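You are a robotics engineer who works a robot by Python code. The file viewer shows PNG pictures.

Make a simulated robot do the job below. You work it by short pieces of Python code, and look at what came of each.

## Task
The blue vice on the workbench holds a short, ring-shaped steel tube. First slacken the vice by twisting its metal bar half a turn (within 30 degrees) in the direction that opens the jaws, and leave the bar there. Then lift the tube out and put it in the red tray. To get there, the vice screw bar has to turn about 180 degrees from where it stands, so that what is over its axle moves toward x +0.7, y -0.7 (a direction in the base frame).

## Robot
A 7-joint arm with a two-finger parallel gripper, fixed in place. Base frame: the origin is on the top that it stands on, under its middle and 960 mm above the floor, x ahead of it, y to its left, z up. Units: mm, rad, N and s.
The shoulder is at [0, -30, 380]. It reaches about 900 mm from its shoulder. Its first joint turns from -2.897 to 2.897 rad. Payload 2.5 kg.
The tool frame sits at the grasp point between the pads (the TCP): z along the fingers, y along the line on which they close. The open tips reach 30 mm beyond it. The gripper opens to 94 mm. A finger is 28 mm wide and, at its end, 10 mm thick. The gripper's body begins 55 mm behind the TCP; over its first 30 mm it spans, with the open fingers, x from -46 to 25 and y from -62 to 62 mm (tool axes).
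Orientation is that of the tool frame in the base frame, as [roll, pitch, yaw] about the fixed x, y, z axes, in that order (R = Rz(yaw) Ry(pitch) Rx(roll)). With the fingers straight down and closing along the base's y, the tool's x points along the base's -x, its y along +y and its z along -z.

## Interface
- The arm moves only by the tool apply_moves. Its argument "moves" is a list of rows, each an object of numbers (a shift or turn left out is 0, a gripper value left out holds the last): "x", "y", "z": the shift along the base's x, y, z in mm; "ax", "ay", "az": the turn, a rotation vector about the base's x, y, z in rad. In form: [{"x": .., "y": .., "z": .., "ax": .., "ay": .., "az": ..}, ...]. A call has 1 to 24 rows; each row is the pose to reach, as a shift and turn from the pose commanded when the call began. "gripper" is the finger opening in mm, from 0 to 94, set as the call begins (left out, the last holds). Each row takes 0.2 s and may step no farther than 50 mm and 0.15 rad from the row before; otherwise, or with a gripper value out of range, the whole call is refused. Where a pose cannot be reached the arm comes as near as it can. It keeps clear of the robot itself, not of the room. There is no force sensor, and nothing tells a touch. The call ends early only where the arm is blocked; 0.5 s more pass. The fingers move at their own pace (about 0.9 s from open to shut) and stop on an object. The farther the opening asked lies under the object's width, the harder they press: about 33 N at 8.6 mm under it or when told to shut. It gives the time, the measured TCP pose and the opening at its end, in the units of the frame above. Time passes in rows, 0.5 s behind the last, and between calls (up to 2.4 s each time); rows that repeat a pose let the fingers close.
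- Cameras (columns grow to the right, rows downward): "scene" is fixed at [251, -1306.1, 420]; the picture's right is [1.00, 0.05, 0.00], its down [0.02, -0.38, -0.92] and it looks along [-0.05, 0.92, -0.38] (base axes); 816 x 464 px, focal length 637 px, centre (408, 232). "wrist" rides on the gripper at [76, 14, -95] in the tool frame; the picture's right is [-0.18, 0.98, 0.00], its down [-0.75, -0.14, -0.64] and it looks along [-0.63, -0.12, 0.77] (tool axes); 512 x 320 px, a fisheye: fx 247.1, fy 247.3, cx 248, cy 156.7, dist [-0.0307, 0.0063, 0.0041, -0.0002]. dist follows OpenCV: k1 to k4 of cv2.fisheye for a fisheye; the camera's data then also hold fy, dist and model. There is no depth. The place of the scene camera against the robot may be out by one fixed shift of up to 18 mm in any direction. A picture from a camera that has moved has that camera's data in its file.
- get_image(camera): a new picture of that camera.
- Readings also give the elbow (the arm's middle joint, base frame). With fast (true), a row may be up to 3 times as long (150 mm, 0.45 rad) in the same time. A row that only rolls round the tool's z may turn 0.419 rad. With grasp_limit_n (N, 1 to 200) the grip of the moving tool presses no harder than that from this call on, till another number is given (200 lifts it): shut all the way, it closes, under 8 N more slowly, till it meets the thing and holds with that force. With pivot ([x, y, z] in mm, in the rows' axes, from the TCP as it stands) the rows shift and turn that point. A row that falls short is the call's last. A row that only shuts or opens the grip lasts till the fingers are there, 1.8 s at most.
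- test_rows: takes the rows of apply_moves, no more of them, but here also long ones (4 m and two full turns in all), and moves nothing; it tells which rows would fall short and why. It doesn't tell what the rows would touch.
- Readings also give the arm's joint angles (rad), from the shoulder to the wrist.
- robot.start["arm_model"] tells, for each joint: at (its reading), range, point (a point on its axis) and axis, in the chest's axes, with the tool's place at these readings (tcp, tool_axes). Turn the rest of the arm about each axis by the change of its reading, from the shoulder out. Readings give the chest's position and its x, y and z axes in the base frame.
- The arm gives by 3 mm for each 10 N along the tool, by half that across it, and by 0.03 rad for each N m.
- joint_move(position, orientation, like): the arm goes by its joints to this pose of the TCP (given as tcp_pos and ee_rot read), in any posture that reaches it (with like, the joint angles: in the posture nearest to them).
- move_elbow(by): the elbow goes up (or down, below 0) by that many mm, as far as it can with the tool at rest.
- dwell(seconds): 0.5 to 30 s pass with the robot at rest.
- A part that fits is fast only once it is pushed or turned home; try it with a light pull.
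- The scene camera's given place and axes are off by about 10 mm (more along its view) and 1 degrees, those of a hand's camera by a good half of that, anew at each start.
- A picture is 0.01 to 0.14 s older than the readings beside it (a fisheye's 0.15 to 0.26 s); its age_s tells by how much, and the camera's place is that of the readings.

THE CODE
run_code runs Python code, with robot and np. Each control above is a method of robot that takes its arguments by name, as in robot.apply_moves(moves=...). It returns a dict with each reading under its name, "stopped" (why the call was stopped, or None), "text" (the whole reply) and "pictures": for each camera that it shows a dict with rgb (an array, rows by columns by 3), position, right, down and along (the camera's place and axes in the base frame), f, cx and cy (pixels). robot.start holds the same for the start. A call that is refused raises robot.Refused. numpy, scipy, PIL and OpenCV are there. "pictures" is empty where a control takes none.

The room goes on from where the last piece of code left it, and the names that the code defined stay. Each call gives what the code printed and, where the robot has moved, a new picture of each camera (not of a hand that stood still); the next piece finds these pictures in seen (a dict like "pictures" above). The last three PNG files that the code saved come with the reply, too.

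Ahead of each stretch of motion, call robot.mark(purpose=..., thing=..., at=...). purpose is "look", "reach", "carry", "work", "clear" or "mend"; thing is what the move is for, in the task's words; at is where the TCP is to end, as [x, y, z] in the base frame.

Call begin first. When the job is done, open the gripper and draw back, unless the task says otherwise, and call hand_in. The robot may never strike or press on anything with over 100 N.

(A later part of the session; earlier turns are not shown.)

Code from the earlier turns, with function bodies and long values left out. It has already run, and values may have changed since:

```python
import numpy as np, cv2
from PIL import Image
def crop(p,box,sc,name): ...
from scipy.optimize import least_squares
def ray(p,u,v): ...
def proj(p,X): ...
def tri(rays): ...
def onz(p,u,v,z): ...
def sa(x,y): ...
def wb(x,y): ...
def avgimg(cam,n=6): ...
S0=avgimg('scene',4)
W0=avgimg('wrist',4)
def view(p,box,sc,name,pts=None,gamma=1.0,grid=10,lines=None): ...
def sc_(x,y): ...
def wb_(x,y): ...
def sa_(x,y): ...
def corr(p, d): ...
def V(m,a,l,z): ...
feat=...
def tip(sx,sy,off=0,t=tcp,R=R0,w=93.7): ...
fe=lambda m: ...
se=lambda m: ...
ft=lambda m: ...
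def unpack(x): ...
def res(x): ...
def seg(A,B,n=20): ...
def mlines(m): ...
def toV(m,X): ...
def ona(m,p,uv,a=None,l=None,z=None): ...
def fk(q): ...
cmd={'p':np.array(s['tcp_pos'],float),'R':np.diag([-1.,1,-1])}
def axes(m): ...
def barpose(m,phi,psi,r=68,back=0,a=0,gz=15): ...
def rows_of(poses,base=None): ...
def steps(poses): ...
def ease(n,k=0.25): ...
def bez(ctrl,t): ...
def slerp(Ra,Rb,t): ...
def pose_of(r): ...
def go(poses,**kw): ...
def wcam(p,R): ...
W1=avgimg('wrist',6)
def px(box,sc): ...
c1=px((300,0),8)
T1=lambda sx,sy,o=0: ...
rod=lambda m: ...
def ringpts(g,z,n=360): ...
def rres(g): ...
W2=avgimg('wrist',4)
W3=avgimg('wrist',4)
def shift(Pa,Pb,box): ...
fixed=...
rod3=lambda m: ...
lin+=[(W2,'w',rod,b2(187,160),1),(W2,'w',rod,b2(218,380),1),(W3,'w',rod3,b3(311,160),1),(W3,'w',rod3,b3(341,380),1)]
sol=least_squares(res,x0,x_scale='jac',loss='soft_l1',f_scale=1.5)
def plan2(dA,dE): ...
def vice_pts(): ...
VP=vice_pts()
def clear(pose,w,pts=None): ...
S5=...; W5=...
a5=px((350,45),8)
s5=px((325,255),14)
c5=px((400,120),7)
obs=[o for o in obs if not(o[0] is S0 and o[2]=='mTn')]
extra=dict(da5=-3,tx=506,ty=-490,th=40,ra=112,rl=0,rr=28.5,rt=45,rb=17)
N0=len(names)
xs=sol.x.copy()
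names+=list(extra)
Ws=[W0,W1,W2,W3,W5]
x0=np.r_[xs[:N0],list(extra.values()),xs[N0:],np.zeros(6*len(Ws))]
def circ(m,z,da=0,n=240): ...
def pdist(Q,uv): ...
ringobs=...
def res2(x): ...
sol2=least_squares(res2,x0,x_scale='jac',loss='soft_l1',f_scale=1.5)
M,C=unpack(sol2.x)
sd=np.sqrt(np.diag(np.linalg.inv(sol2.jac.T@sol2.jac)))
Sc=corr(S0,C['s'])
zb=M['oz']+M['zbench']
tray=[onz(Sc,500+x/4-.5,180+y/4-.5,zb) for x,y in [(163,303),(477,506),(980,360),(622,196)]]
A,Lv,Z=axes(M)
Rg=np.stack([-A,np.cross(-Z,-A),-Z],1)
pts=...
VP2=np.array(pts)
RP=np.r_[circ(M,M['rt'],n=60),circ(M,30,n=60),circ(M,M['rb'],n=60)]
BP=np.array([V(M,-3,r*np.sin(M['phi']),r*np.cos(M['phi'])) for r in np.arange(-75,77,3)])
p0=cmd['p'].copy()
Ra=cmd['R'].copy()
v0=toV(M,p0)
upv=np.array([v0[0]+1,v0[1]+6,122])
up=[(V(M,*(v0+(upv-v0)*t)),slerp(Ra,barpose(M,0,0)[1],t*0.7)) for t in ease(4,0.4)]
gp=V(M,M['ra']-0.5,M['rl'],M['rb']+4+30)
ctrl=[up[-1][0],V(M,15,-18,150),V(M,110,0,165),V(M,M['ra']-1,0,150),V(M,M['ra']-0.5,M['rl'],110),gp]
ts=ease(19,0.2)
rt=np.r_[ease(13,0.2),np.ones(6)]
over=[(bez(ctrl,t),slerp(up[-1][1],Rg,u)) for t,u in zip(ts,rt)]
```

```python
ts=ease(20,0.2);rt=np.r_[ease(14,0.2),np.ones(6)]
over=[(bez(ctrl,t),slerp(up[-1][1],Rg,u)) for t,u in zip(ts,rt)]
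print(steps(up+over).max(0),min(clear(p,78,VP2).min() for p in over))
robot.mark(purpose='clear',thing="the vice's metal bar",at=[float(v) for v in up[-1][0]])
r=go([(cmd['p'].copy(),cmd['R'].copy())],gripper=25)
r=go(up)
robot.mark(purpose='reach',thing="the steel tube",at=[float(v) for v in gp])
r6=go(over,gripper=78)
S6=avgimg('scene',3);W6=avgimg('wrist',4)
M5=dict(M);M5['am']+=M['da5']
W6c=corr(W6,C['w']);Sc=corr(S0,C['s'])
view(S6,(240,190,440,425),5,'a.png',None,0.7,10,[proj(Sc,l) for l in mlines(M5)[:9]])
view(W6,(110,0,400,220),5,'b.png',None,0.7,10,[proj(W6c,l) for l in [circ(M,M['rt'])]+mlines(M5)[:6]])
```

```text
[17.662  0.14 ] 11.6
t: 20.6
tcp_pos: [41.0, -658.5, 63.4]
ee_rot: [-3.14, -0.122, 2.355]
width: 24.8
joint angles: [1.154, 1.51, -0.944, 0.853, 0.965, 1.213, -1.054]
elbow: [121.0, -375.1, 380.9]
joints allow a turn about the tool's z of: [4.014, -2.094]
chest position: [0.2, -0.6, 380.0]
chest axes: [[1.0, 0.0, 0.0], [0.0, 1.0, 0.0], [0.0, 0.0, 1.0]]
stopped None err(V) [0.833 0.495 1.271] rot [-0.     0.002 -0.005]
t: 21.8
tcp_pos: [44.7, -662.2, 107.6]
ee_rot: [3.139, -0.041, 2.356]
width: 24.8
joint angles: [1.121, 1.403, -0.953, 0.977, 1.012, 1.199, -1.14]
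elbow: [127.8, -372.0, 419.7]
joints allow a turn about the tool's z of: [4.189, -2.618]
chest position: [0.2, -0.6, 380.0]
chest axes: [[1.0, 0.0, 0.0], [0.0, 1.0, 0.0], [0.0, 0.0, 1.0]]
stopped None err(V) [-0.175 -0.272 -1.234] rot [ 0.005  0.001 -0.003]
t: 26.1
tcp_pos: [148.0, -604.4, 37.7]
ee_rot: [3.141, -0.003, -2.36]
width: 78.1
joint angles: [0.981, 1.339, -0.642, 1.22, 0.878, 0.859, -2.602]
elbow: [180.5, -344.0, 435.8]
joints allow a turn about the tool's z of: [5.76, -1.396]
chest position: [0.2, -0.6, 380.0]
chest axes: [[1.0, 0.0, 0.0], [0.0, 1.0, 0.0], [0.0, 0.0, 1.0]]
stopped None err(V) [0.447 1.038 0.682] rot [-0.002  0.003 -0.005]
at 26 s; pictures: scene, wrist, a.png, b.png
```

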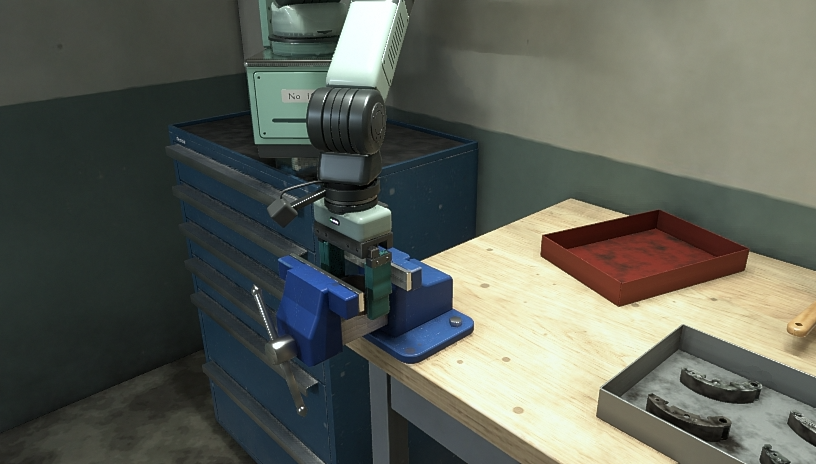

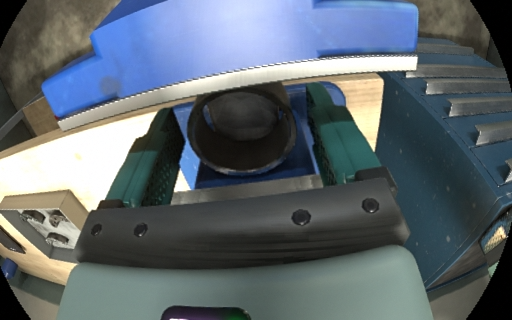

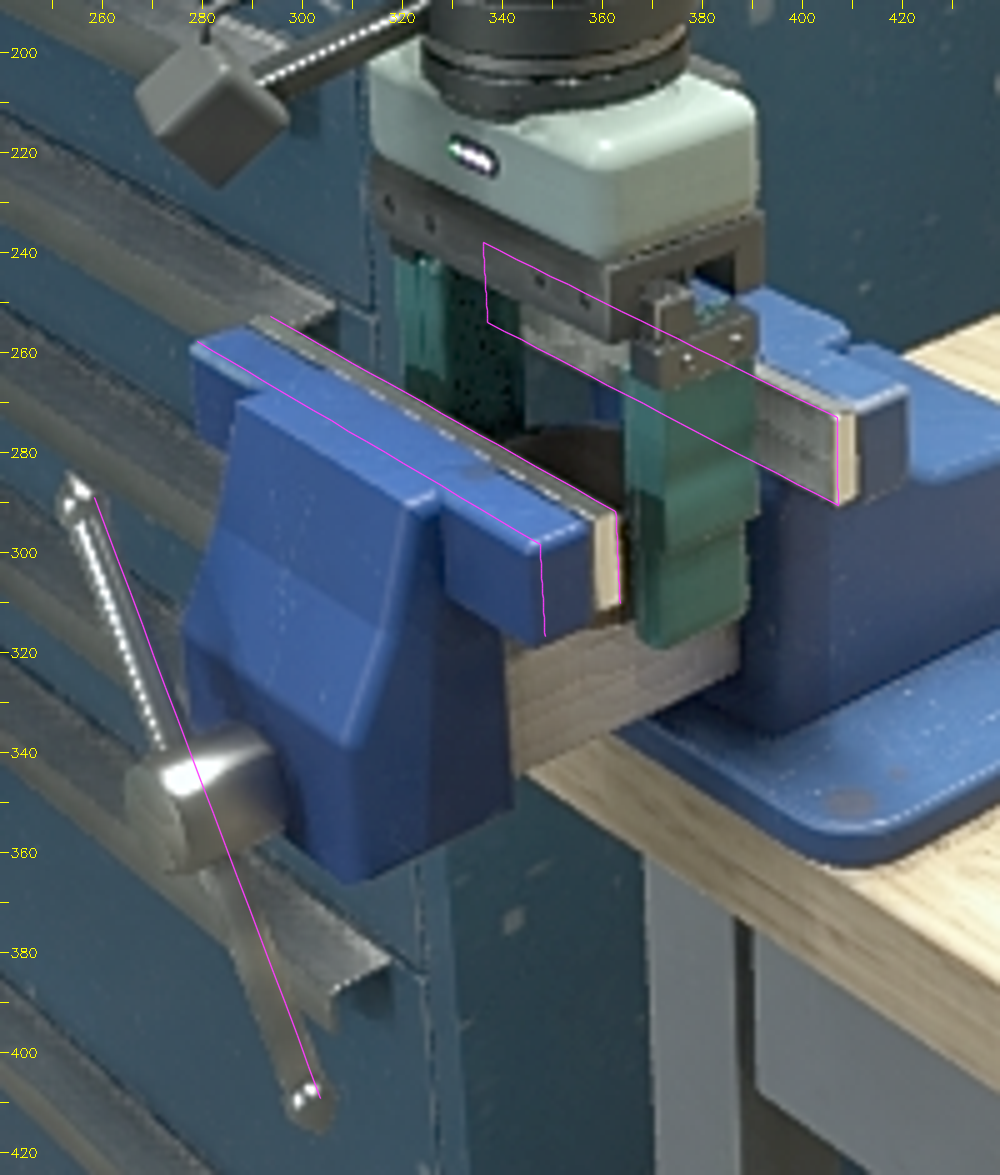

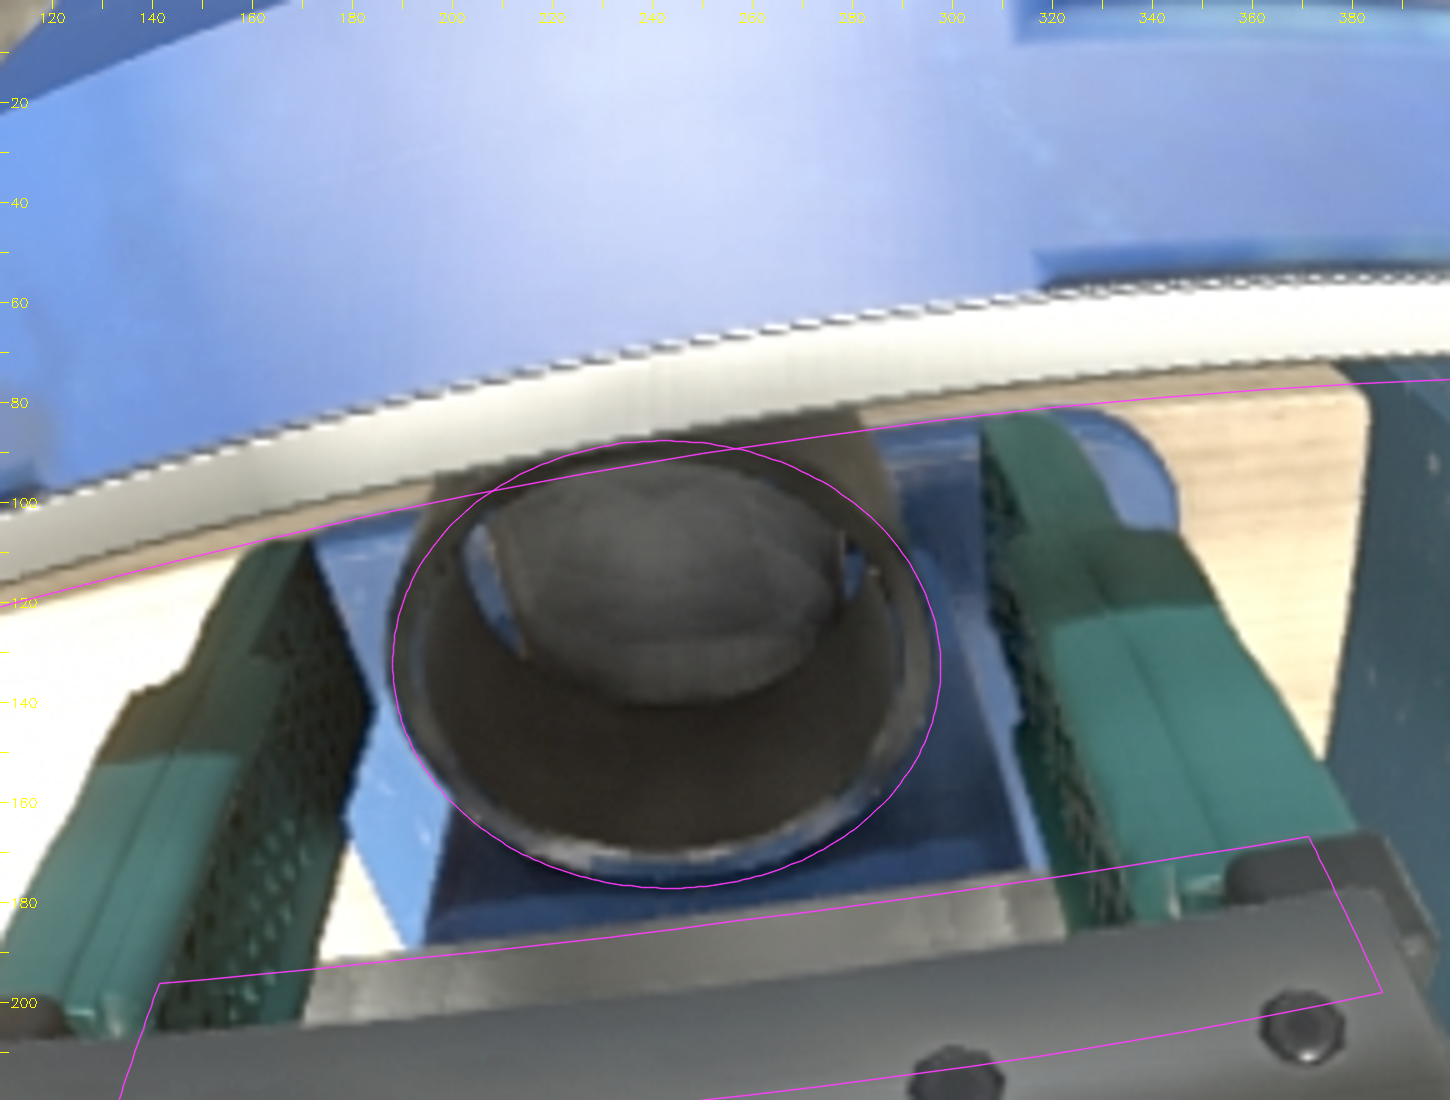

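```python
robot.mark(purpose='reach',thing="the steel tube",at=[float(v) for v in gp])
r=go([(cmd['p'].copy(),cmd['R'].copy())],gripper=0)
if 52<r['width']<59:
    v=toV(M,cmd['p']);ac=v[0]-8.4
    lift=[(V(M,a_,v[1],v[2]+dz),Rg) for a_,dz in [(v[0]-2,1.5),(v[0]-6,2.5),(ac,3.5),(ac,7),(ac,16),(ac,30),(ac,47),(ac,64),(ac,77),(ac,83)]]
    robot.mark(purpose='carry',thing="the steel tube",at=[float(x) for x in lift[-1][0]])
    r7=go(lift)
    S7=avgimg('scene',3);W7=avgimg('wrist',4)
    view(S7,(240,150,440,425),4,'a.png',None,0.7,10)
    view(W7,(110,0,400,220),5,'b.png',None,0.7,10)
```

```text
t: 27.2
tcp_pos: [147.9, -604.5, 37.7]
ee_rot: [3.141, -0.003, -2.36]
width: 57.7
joint angles: [0.981, 1.339, -0.642, 1.22, 0.878, 0.859, -2.601]
elbow: [180.5, -344.0, 435.8]
joints allow a turn about the tool's z of: [5.76, -1.396]
chest position: [0.2, -0.6, 380.0]
chest axes: [[1.0, 0.0, 0.0], [0.0, 1.0, 0.0], [0.0, 0.0, 1.0]]
stopped None err(V) [0.305 1.038 0.682] rot [-0.002  0.003 -0.005]
t: 29.5
tcp_pos: [140.3, -608.2, 119.1]
ee_rot: [3.141, -0.003, -2.36]
width: 57.7
joint angles: [0.958, 1.19, -0.702, 1.281, 0.82, 0.96, -2.597]
elbow: [182.3, -330.2, 490.6]
joints allow a turn about the tool's z of: [5.76, -1.396]
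chest position: [0.2, -0.6, 380.0]
chest axes: [[1.0, 0.0, 0.0], [0.0, 1.0, 0.0], [0.0, 0.0, 1.0]]
stopped None err(V) [ 0.719 -1.733 -0.918] rot [-0.002  0.003 -0.005]
at 30 s; pictures: scene, wrist, a.png, b.png
```

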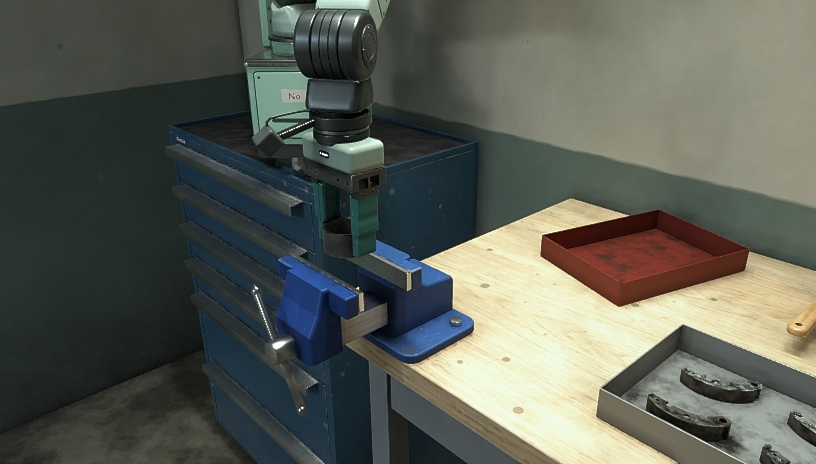

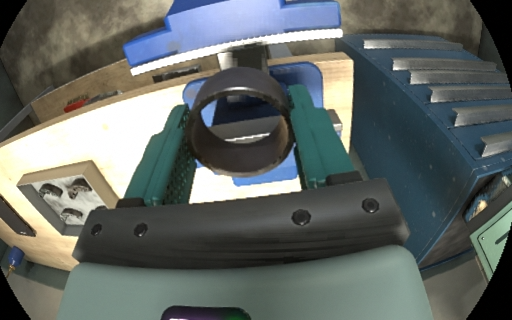

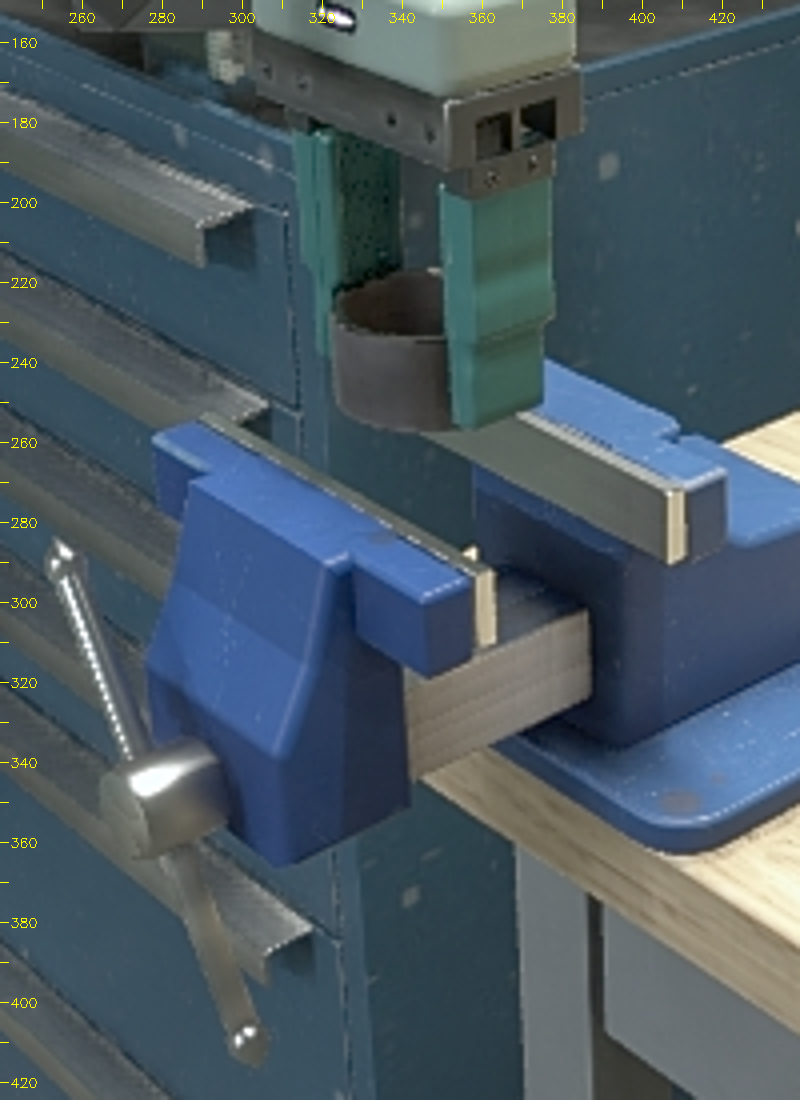

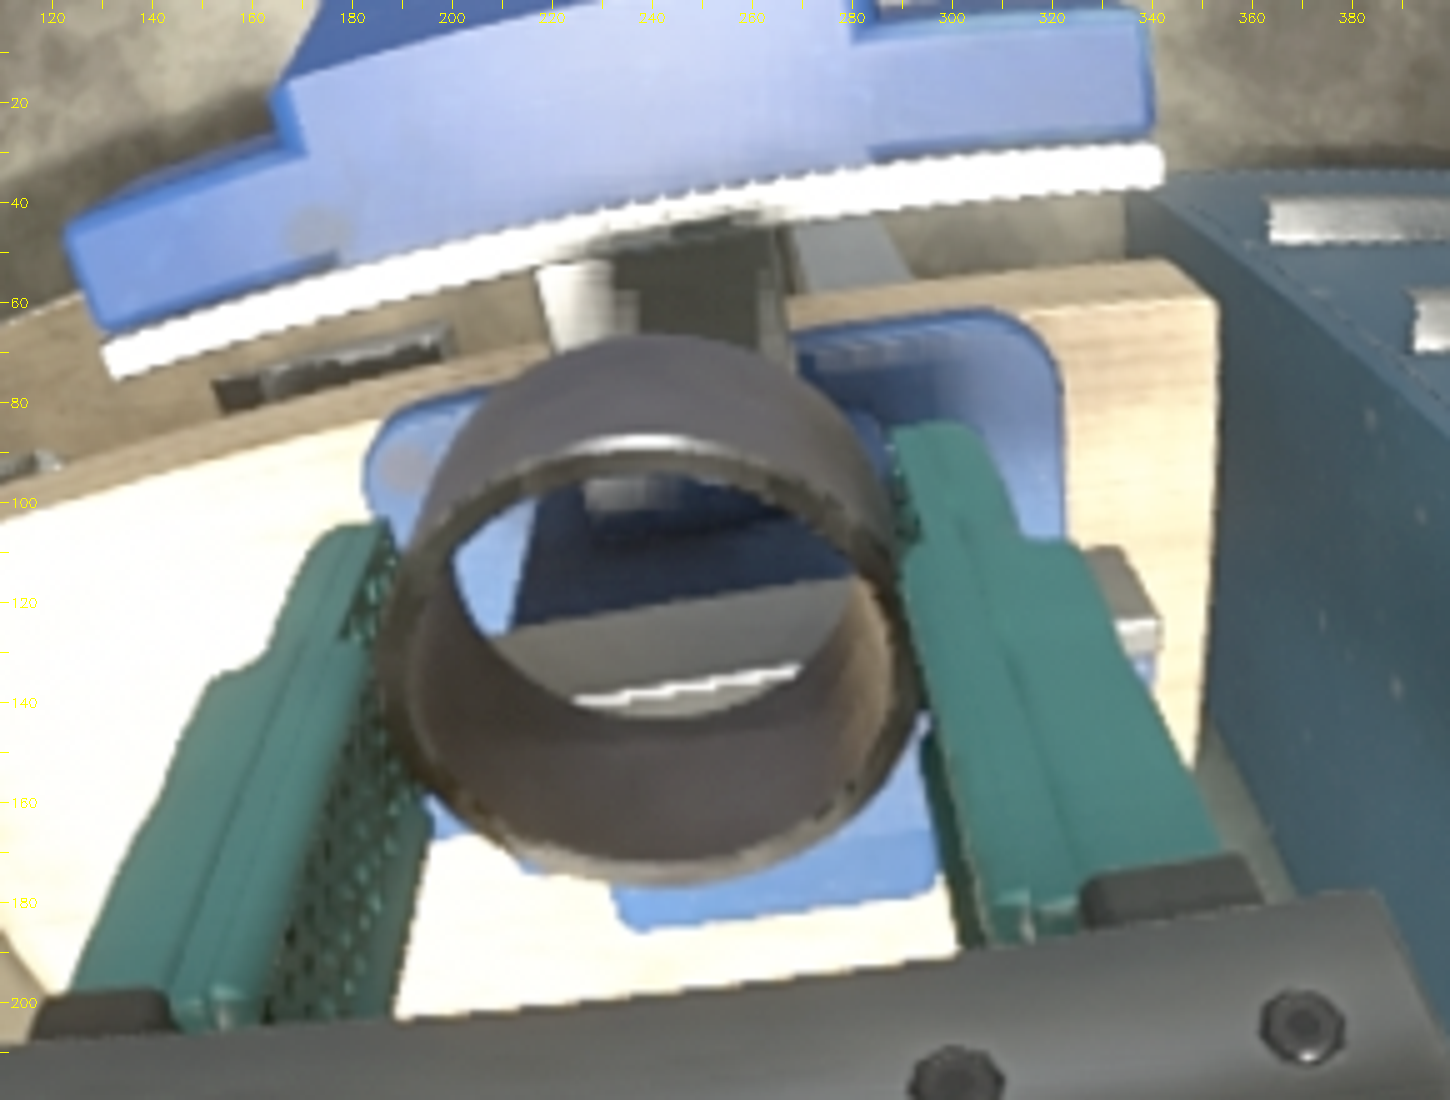

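```python
tg=np.array([548.,-361,2])
ctrl=[cmd['p'],np.array([300,-480,150.]),np.array([535,-368,140.]),np.array([548,-361,70.]),tg]
carry=[(bez(ctrl,t),Rg) for t in ease(19,0.25)]
print(steps(carry).max(0));print([tuple(toV(M,p[0]).round()) for p in carry[:9]])
t=robot.test_rows(moves=rows_of(carry+[(tg-[0,0,30],Rg)]))['text'];print(t)
if 'every row' in t:
    robot.mark(purpose='carry',thing="the steel tube to the red tray",at=[548.,-361.,-24.])
    r8=go(carry)
    S8=avgimg('scene',3);W8=avgimg('wrist',4)
    W8c=corr(W8,C['w'])
    tl=[seg(tray[i]+[0,0,h],tray[(i+1)%4]+[0,0,h]) for i in range(4) for h in (0,M['th'])]
    view(S8,(520,170,770,320),5,'a.png',None,0.7,10,[proj(Sc,l) for l in tl])
    view(W8,(0,0,512,260),3,'b.png',None,0.8,10,[proj(W8c,l) for l in tl])
```

```text
[56.658  0.   ]
[(np.float64(109.0), np.float64(0.0), np.float64(134.0)), (np.float64(127.0), np.float64(3.0), np.float64(137.0)), (np.float64(158.0), np.float64(7.0), np.float64(140.0)), (np.float64(201.0), np.float64(14.0), np.float64(144.0)), (np.float64(256.0), np.float64(25.0), np.float64(147.0)), (np.float64(311.0), np.float64(38.0), np.float64(147.0)), (np.float64(363.0), np.float64(51.0), np.float64(145.0)), (np.float64(409.0), np.float64(64.0), np.float64(140.0)), (np.float64(450.0), np.float64(75.0), np.float64(133.0))]
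every row is in reach
Traceback (most recent call last):
  File "code23", line 9, in <module>
    r8=go(carry)
  File "code7", line 31, in go
    r=robot.apply_moves(moves=rows_of(poses),**kw)
Refused: row 5 steps farther than a row can; nothing moved
at 30 s; pictures: scene, wrist
```

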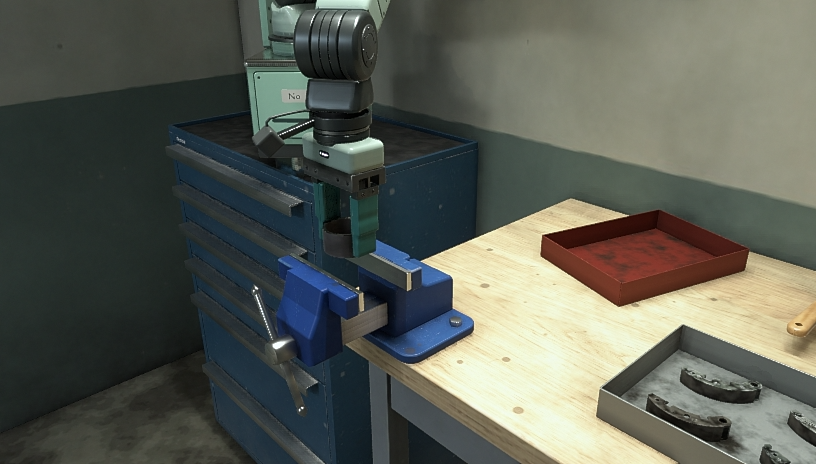

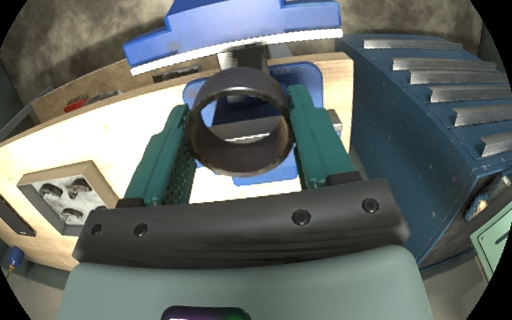

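```python
dense=np.array([bez(ctrl,t) for t in np.linspace(0,1,400)]);sl=np.r_[0,np.cumsum(np.linalg.norm(np.diff(dense,axis=0),axis=1))]
carry=[(np.array([np.interp(t*sl[-1],sl,dense[:,i]) for i in range(3)]),Rg) for t in ease(20,0.3)]
print(steps(carry).max(0))
robot.mark(purpose='carry',thing="the steel tube to the red tray",at=[548.,-361.,-24.])
r8=go(carry)
S8=avgimg('scene',3);W8=avgimg('wrist',4)
W8c=corr(W8,C['w'])
tl=[seg(tray[i]+[0,0,h],tray[(i+1)%4]+[0,0,h]) for i in range(4) for h in (0,M['th'])]
view(S8,(520,170,770,320),5,'a.png',None,0.7,10,[proj(Sc,l) for l in tl])
view(W8,(0,0,512,260),3,'b.png',None,0.8,10,[proj(W8c,l) for l in tl])
```

```text
[38.95  0.  ]
t: 33.9
tcp_pos: [548.9, -360.7, 1.7]
ee_rot: [3.141, -0.003, -2.36]
width: 57.7
joint angles: [0.297, 1.538, -0.677, 0.815, 0.841, 0.993, -1.655]
elbow: [343.0, -159.2, 362.1]
joints allow a turn about the tool's z of: [4.712, -1.396]
chest position: [0.2, -0.6, 380.0]
chest axes: [[1.0, 0.0, 0.0], [0.0, 1.0, 0.0], [0.0, 0.0, 1.0]]
stopped None err(V) [ 0.848  0.426 -0.3  ] rot [-0.002  0.003 -0.005]
at 34 s; pictures: scene, wrist, a.png, b.png
```

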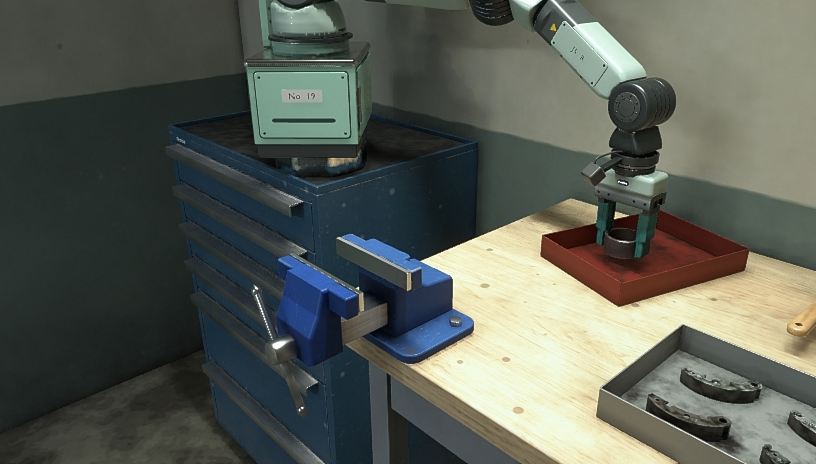

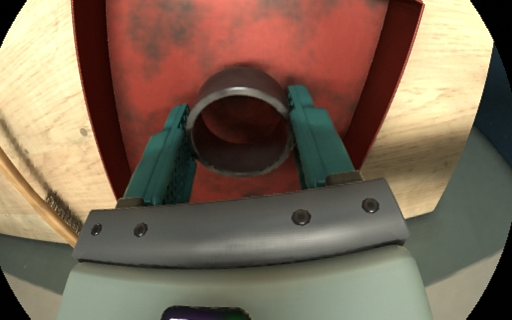

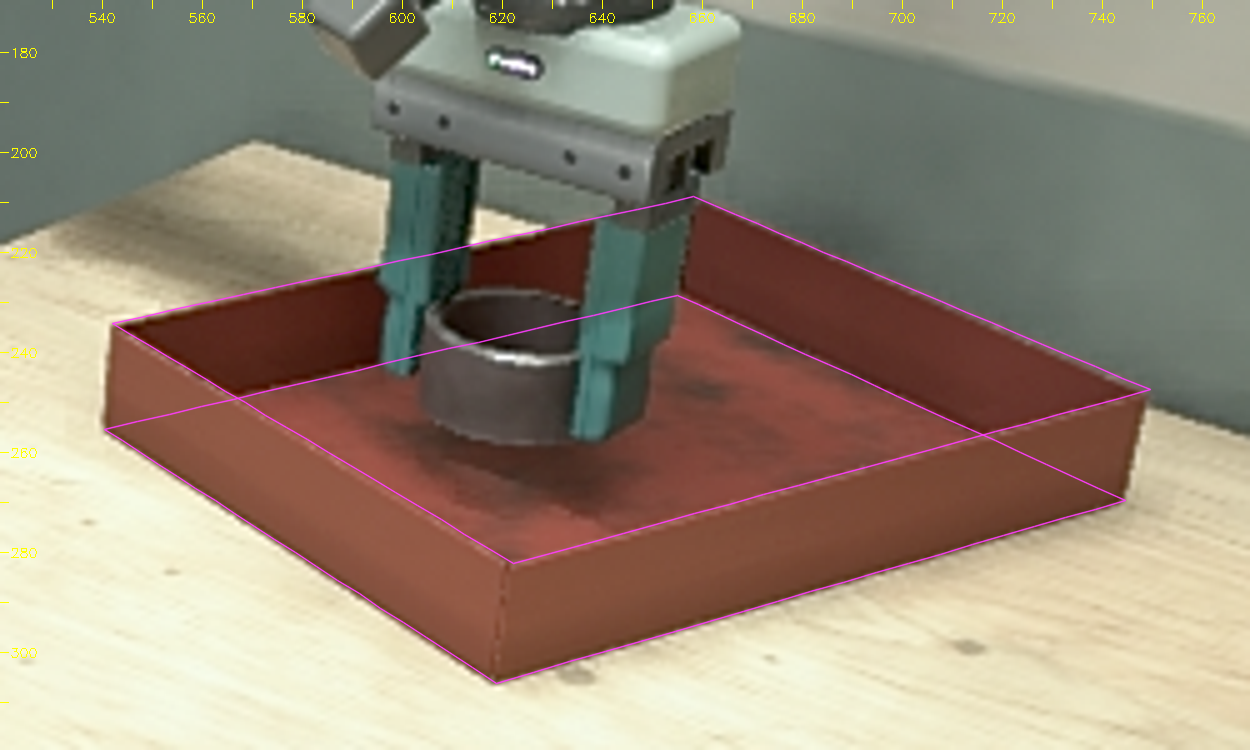

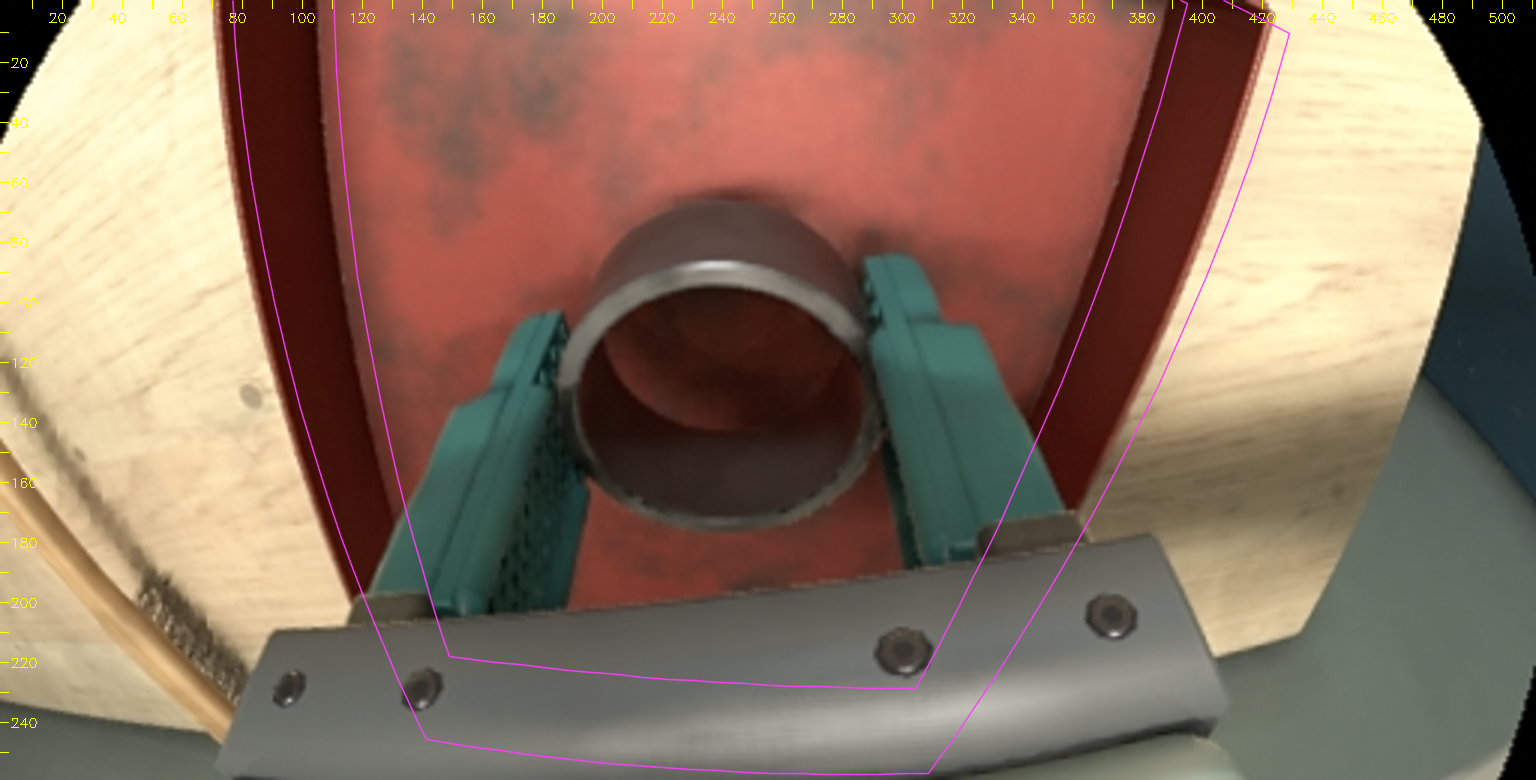

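```python
t8,R8=pose_of(r8);s8=px((520,170),5);w8=px((0,0),3)
def ringT(dz,n=200):
    t=np.linspace(0,2*np.pi,n);return t8+np.array([0,0,dz])+28.7*np.stack([np.cos(t),np.sin(t),0*t],1)
def tres(x):
    cx,cy,yaw,hu,hv,z0,z1,du,dv=x;zf=z0+2
    u=np.array([np.cos(yaw),np.sin(yaw),0]);v=np.array([-u[1],u[0],0])
    P=lambda a,b,z,i=0:np.array([cx,cy,z])+a*(hu-i)*u+b*(hv-i)*v
    r=[];off=np.array([du,dv])
    for X,uv in [(P(-1,1,z0),(104,430)),(P(-1,-1,z0),(496,684)),(P(1,-1,z0),(1125,500)),(P(-1,1,z1),(112,324)),(P(-1,-1,z1),(506,564)),(P(1,-1,z1),(1147,392)),(P(1,1,z1),(693,199))]:
        r+=list((proj(Sc,X)[0]+off-s8(*uv))/0.5)
    for dz,uvs in [(-6.1,[(510,288),(424,320),(520,366)]),(-34.7,[(510,443),(422,405)])]:
        Q=proj(Sc,ringT(dz))+off;r+=[pdist(Q,s8(*uv))/0.5 for uv in uvs]
    for b,z,i,uvs in [(-1,z1,0,[(215,20),(243,270),(345,590)]),(1,z1,0,[(1265,50),(1185,290),(1085,508)]),(-1,zf,2,[(318,20),(338,270),(392,510)]),(1,zf,2,[(1160,20),(1100,240),(1035,410)])]:
        Q=proj(W8c,seg(P(-1.5,b,z,i),P(1,b,z,i),100));r+=[pdist(Q,w8(*uv))/1.0 for uv in uvs]
    return r
ts_=least_squares(tres,[584,-343,0.49,130,95,-60,-21,0,0],x_scale='jac');print(ts_.x,np.sqrt(np.diag(np.linalg.inv(ts_.jac.T@ts_.jac))),np.abs(ts_.fun).max())
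```

```text
[ 583.806 -348.015    0.488  129.452   94.72   -58.835  -20.261   -1.215
   -0.623] [0.771 0.538 0.003 0.48  0.309 0.594 0.498 0.367 0.244] 1.9532825645508183
at 34 s; pictures: none, as the robot has not moved
```

```python
p0=cmd['p'].copy();end=np.array([p0[0],p0[1],-24.5])
robot.mark(purpose='carry',thing="the steel tube to the red tray",at=[float(x) for x in end])
r9=go([(p0+(end-p0)*t,Rg) for t in (0.15,0.45,0.72,0.88,0.96,1.0)])
S9=avgimg('scene',3);W9=avgimg('wrist',4)
view(S9,(570,200,690,310),9,'a.png',None,0.7,10)
view(W9,(110,0,400,220),5,'b.png',None,0.7,10)
print('tube shift in the grip, px',shift(W8,W9,(205,80,275,100)))
```

```text
t: 35.3
tcp_pos: [546.6, -359.8, -23.4]
ee_rot: [3.141, -0.003, -2.36]
width: 57.7
joint angles: [0.318, 1.599, -0.667, 0.747, 0.836, 0.983, -1.628]
elbow: [338.6, -167.5, 337.6]
joints allow a turn about the tool's z of: [4.712, -1.396]
chest position: [0.2, -0.6, 380.0]
chest axes: [[1.0, 0.0, 0.0], [0.0, 1.0, 0.0], [0.0, 0.0, 1.0]]
stopped None err(V) [-0.138 -1.839  1.1  ] rot [-0.002  0.003 -0.005]
tube shift in the grip, px [0.084 0.182]
at 35 s; pictures: scene, wrist, a.png, b.png
```

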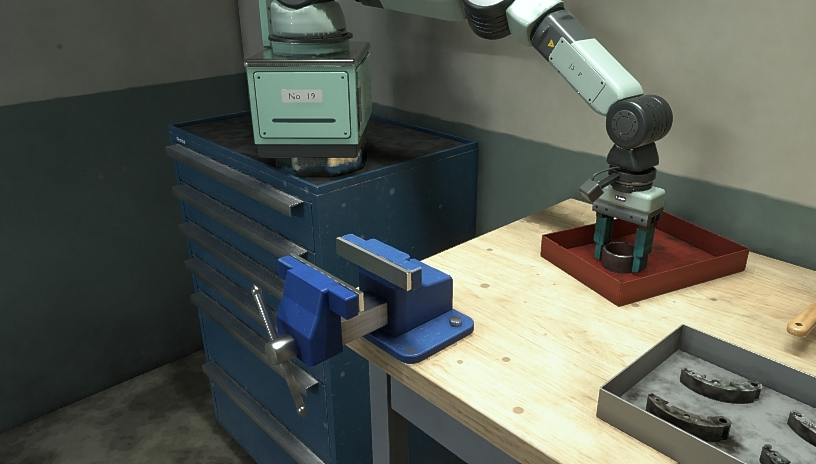

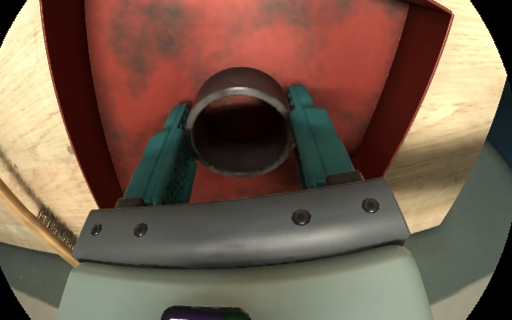

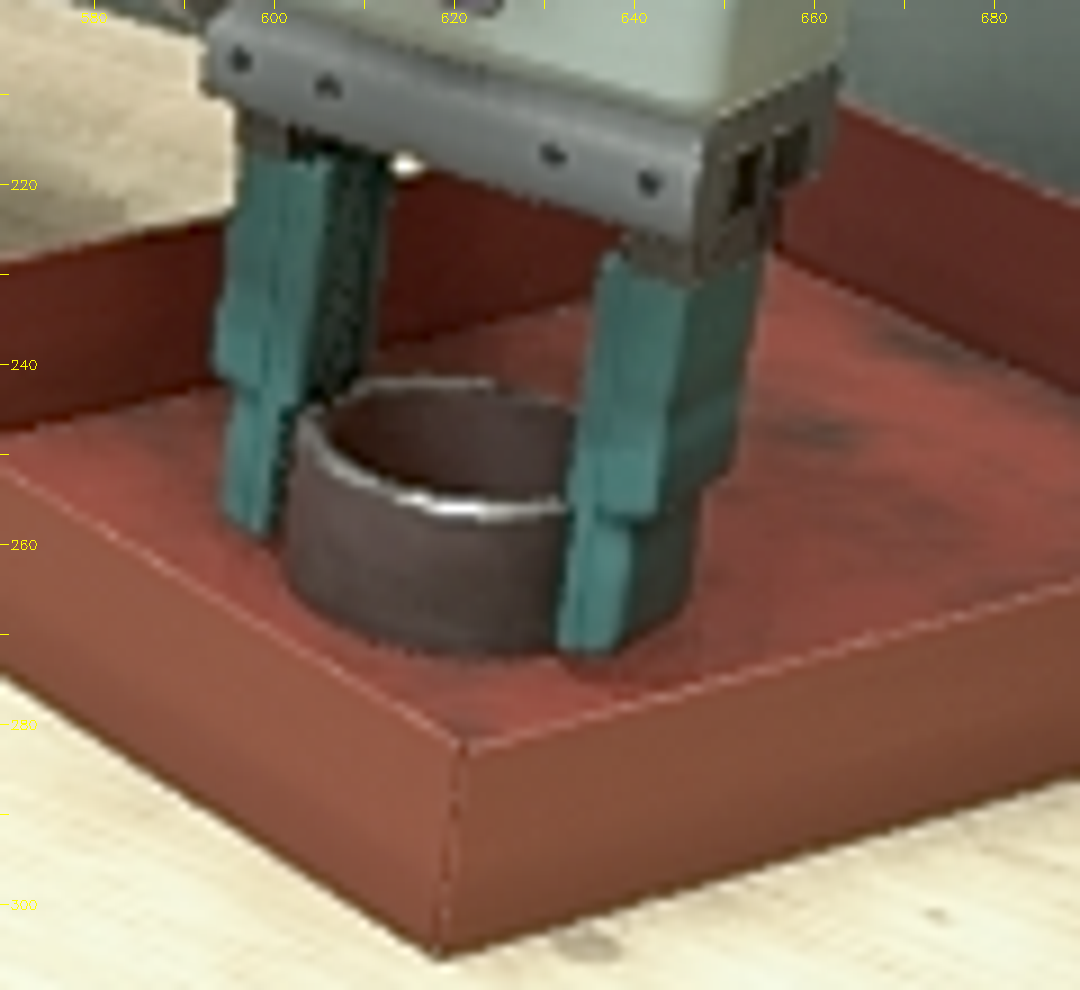

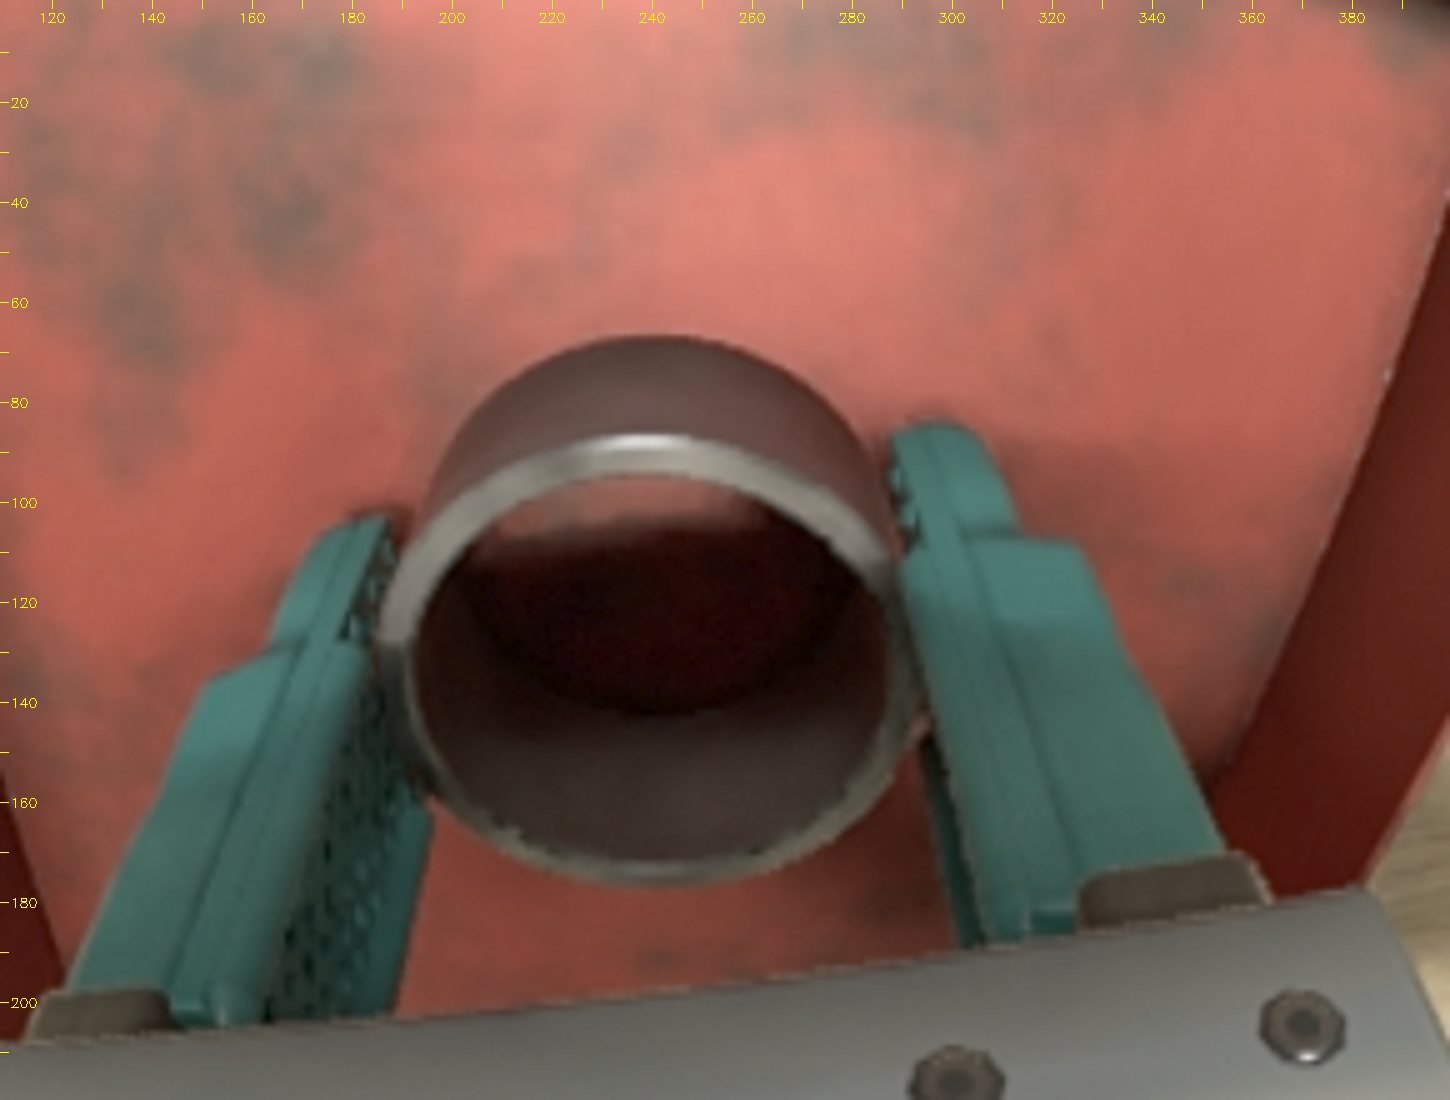

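```python
p0=cmd['p'].copy();end=np.array([505.,-335,140])
robot.mark(purpose='clear',thing="the steel tube in the red tray",at=[float(x) for x in end])
r=go([(p0.copy(),Rg)],gripper=84)
ctrl=[p0,p0+[0,0,70],p0+[0,0,120],end]
out=[(bez(ctrl,t),Rg) for t in ease(8,0.35)];print(steps(out).max(0))
r10=go(out)
S10=avgimg('scene',4)
view(S10,(520,170,770,320),5,'a.png',None,0.8,10)
view(S10,(240,220,420,425),6,'b.png',None,0.6,10)
print('jaw',shift(S0,S10,(300,290,330,345)),'upper ball',shift(S0,S10,(250,280,268,310)),'lower ball',shift(S0,S10,(293,398,312,418)),'tray',shift(S0,S10,(700,225,755,285)))
A_=np.abs(S0['rgb'].astype(int)-S10['rgb'].astype(int)).max(2);Image.fromarray(np.clip(A_*3,0,255).astype(np.uint8)).save('c.png')
```

```text
t: 36.1
tcp_pos: [547.3, -361.3, -23.9]
ee_rot: [3.141, -0.003, -2.36]
width: 84.0
joint angles: [0.319, 1.602, -0.667, 0.742, 0.836, 0.983, -1.628]
elbow: [339.8, -164.4, 338.5]
joints allow a turn about the tool's z of: [4.712, -1.396]
chest position: [0.2, -0.6, 380.0]
chest axes: [[1.0, 0.0, 0.0], [0.0, 1.0, 0.0], [0.0, 0.0, 1.0]]
stopped None err(V) [-0.707 -0.284  0.6  ] rot [-0.002  0.003 -0.005]
[32.717  0.   ]
t: 38.1
tcp_pos: [503.7, -335.6, 140.0]
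ee_rot: [-3.14, -0.003, -2.36]
width: 84.0
joint angles: [0.148, 1.147, -0.728, 1.323, 0.819, 0.976, -1.822]
elbow: [337.5, -105.7, 504.7]
joints allow a turn about the tool's z of: [4.887, -2.269]
chest position: [0.2, -0.6, 380.0]
chest axes: [[1.0, 0.0, 0.0], [0.0, 1.0, 0.0], [0.0, 0.0, 1.0]]
stopped None err(V) [-1.343 -0.497  0.   ] rot [-0.003  0.001 -0.005]
jaw [-2.175  0.876] upper ball [-2.808  0.96 ] lower ball [-1.517  1.094] tray [ 0.004 -0.006]
at 38 s; pictures: scene, wrist, a.png, b.png, c.png
```

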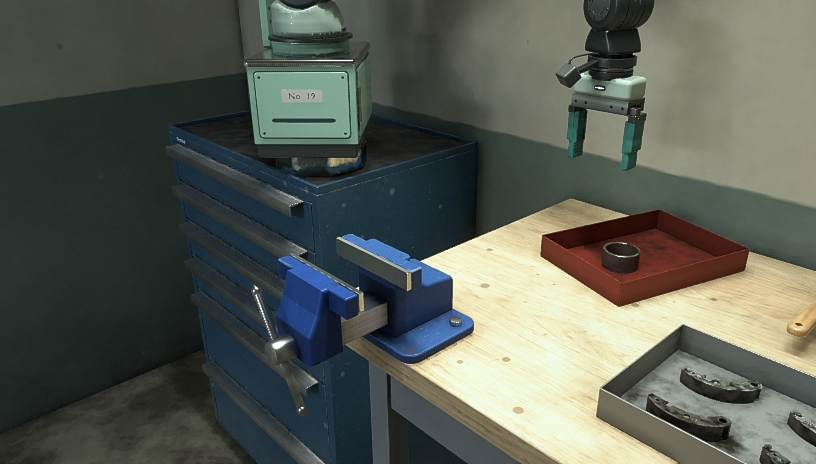

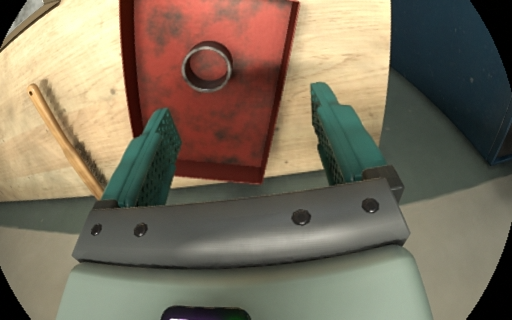

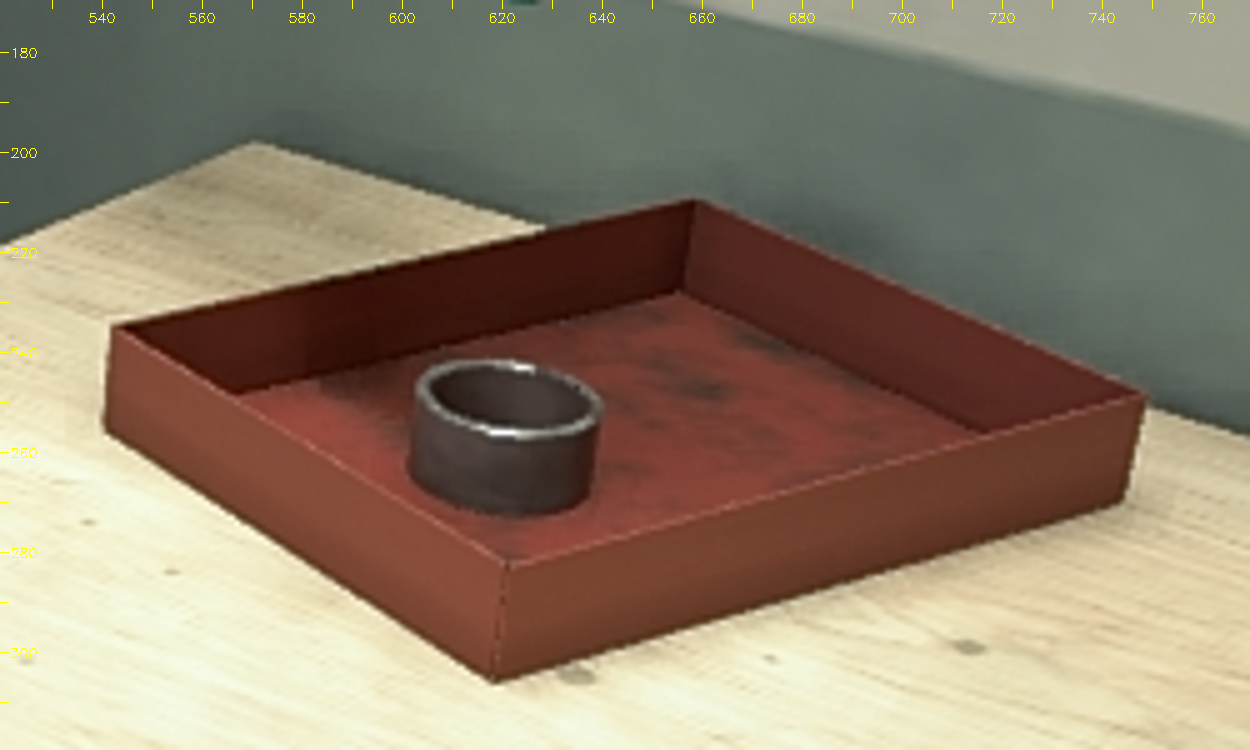

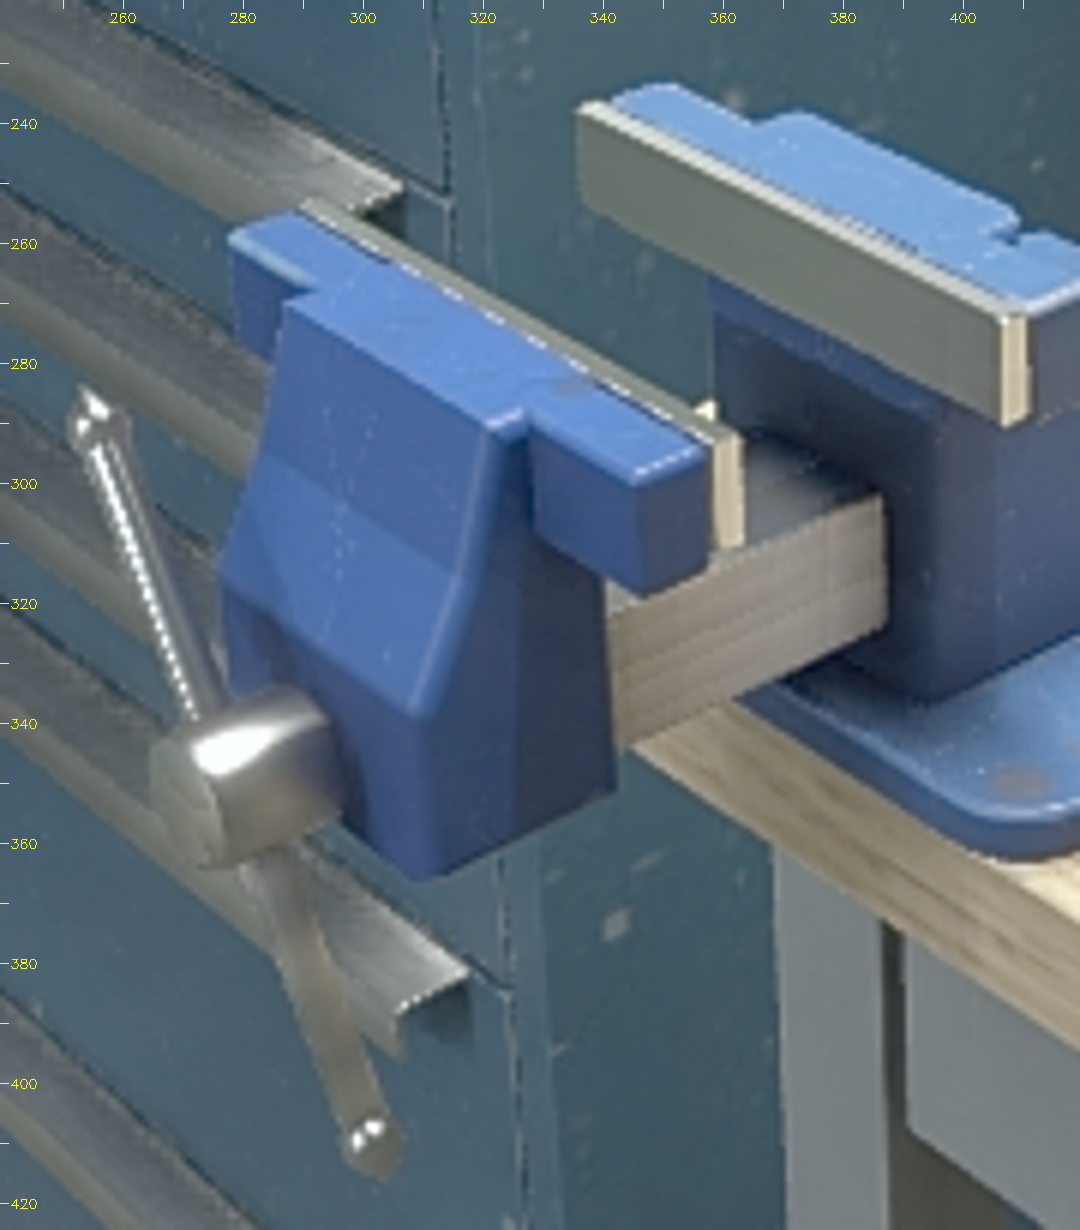

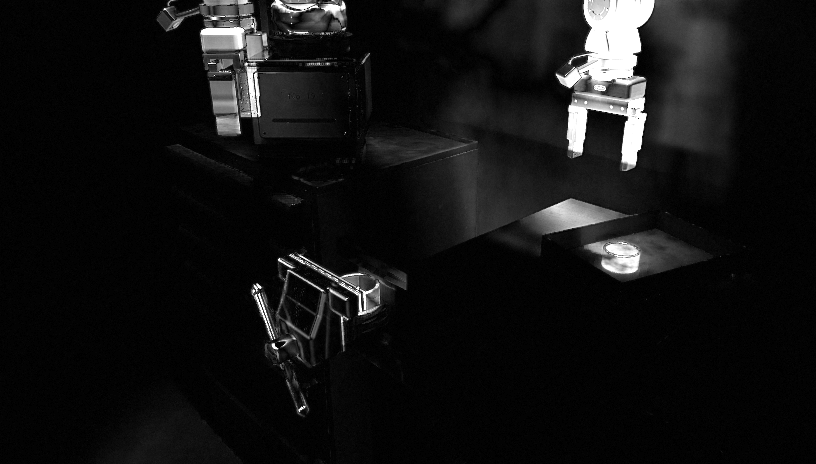

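Request:
hand_in()

```text
Handed in.
```

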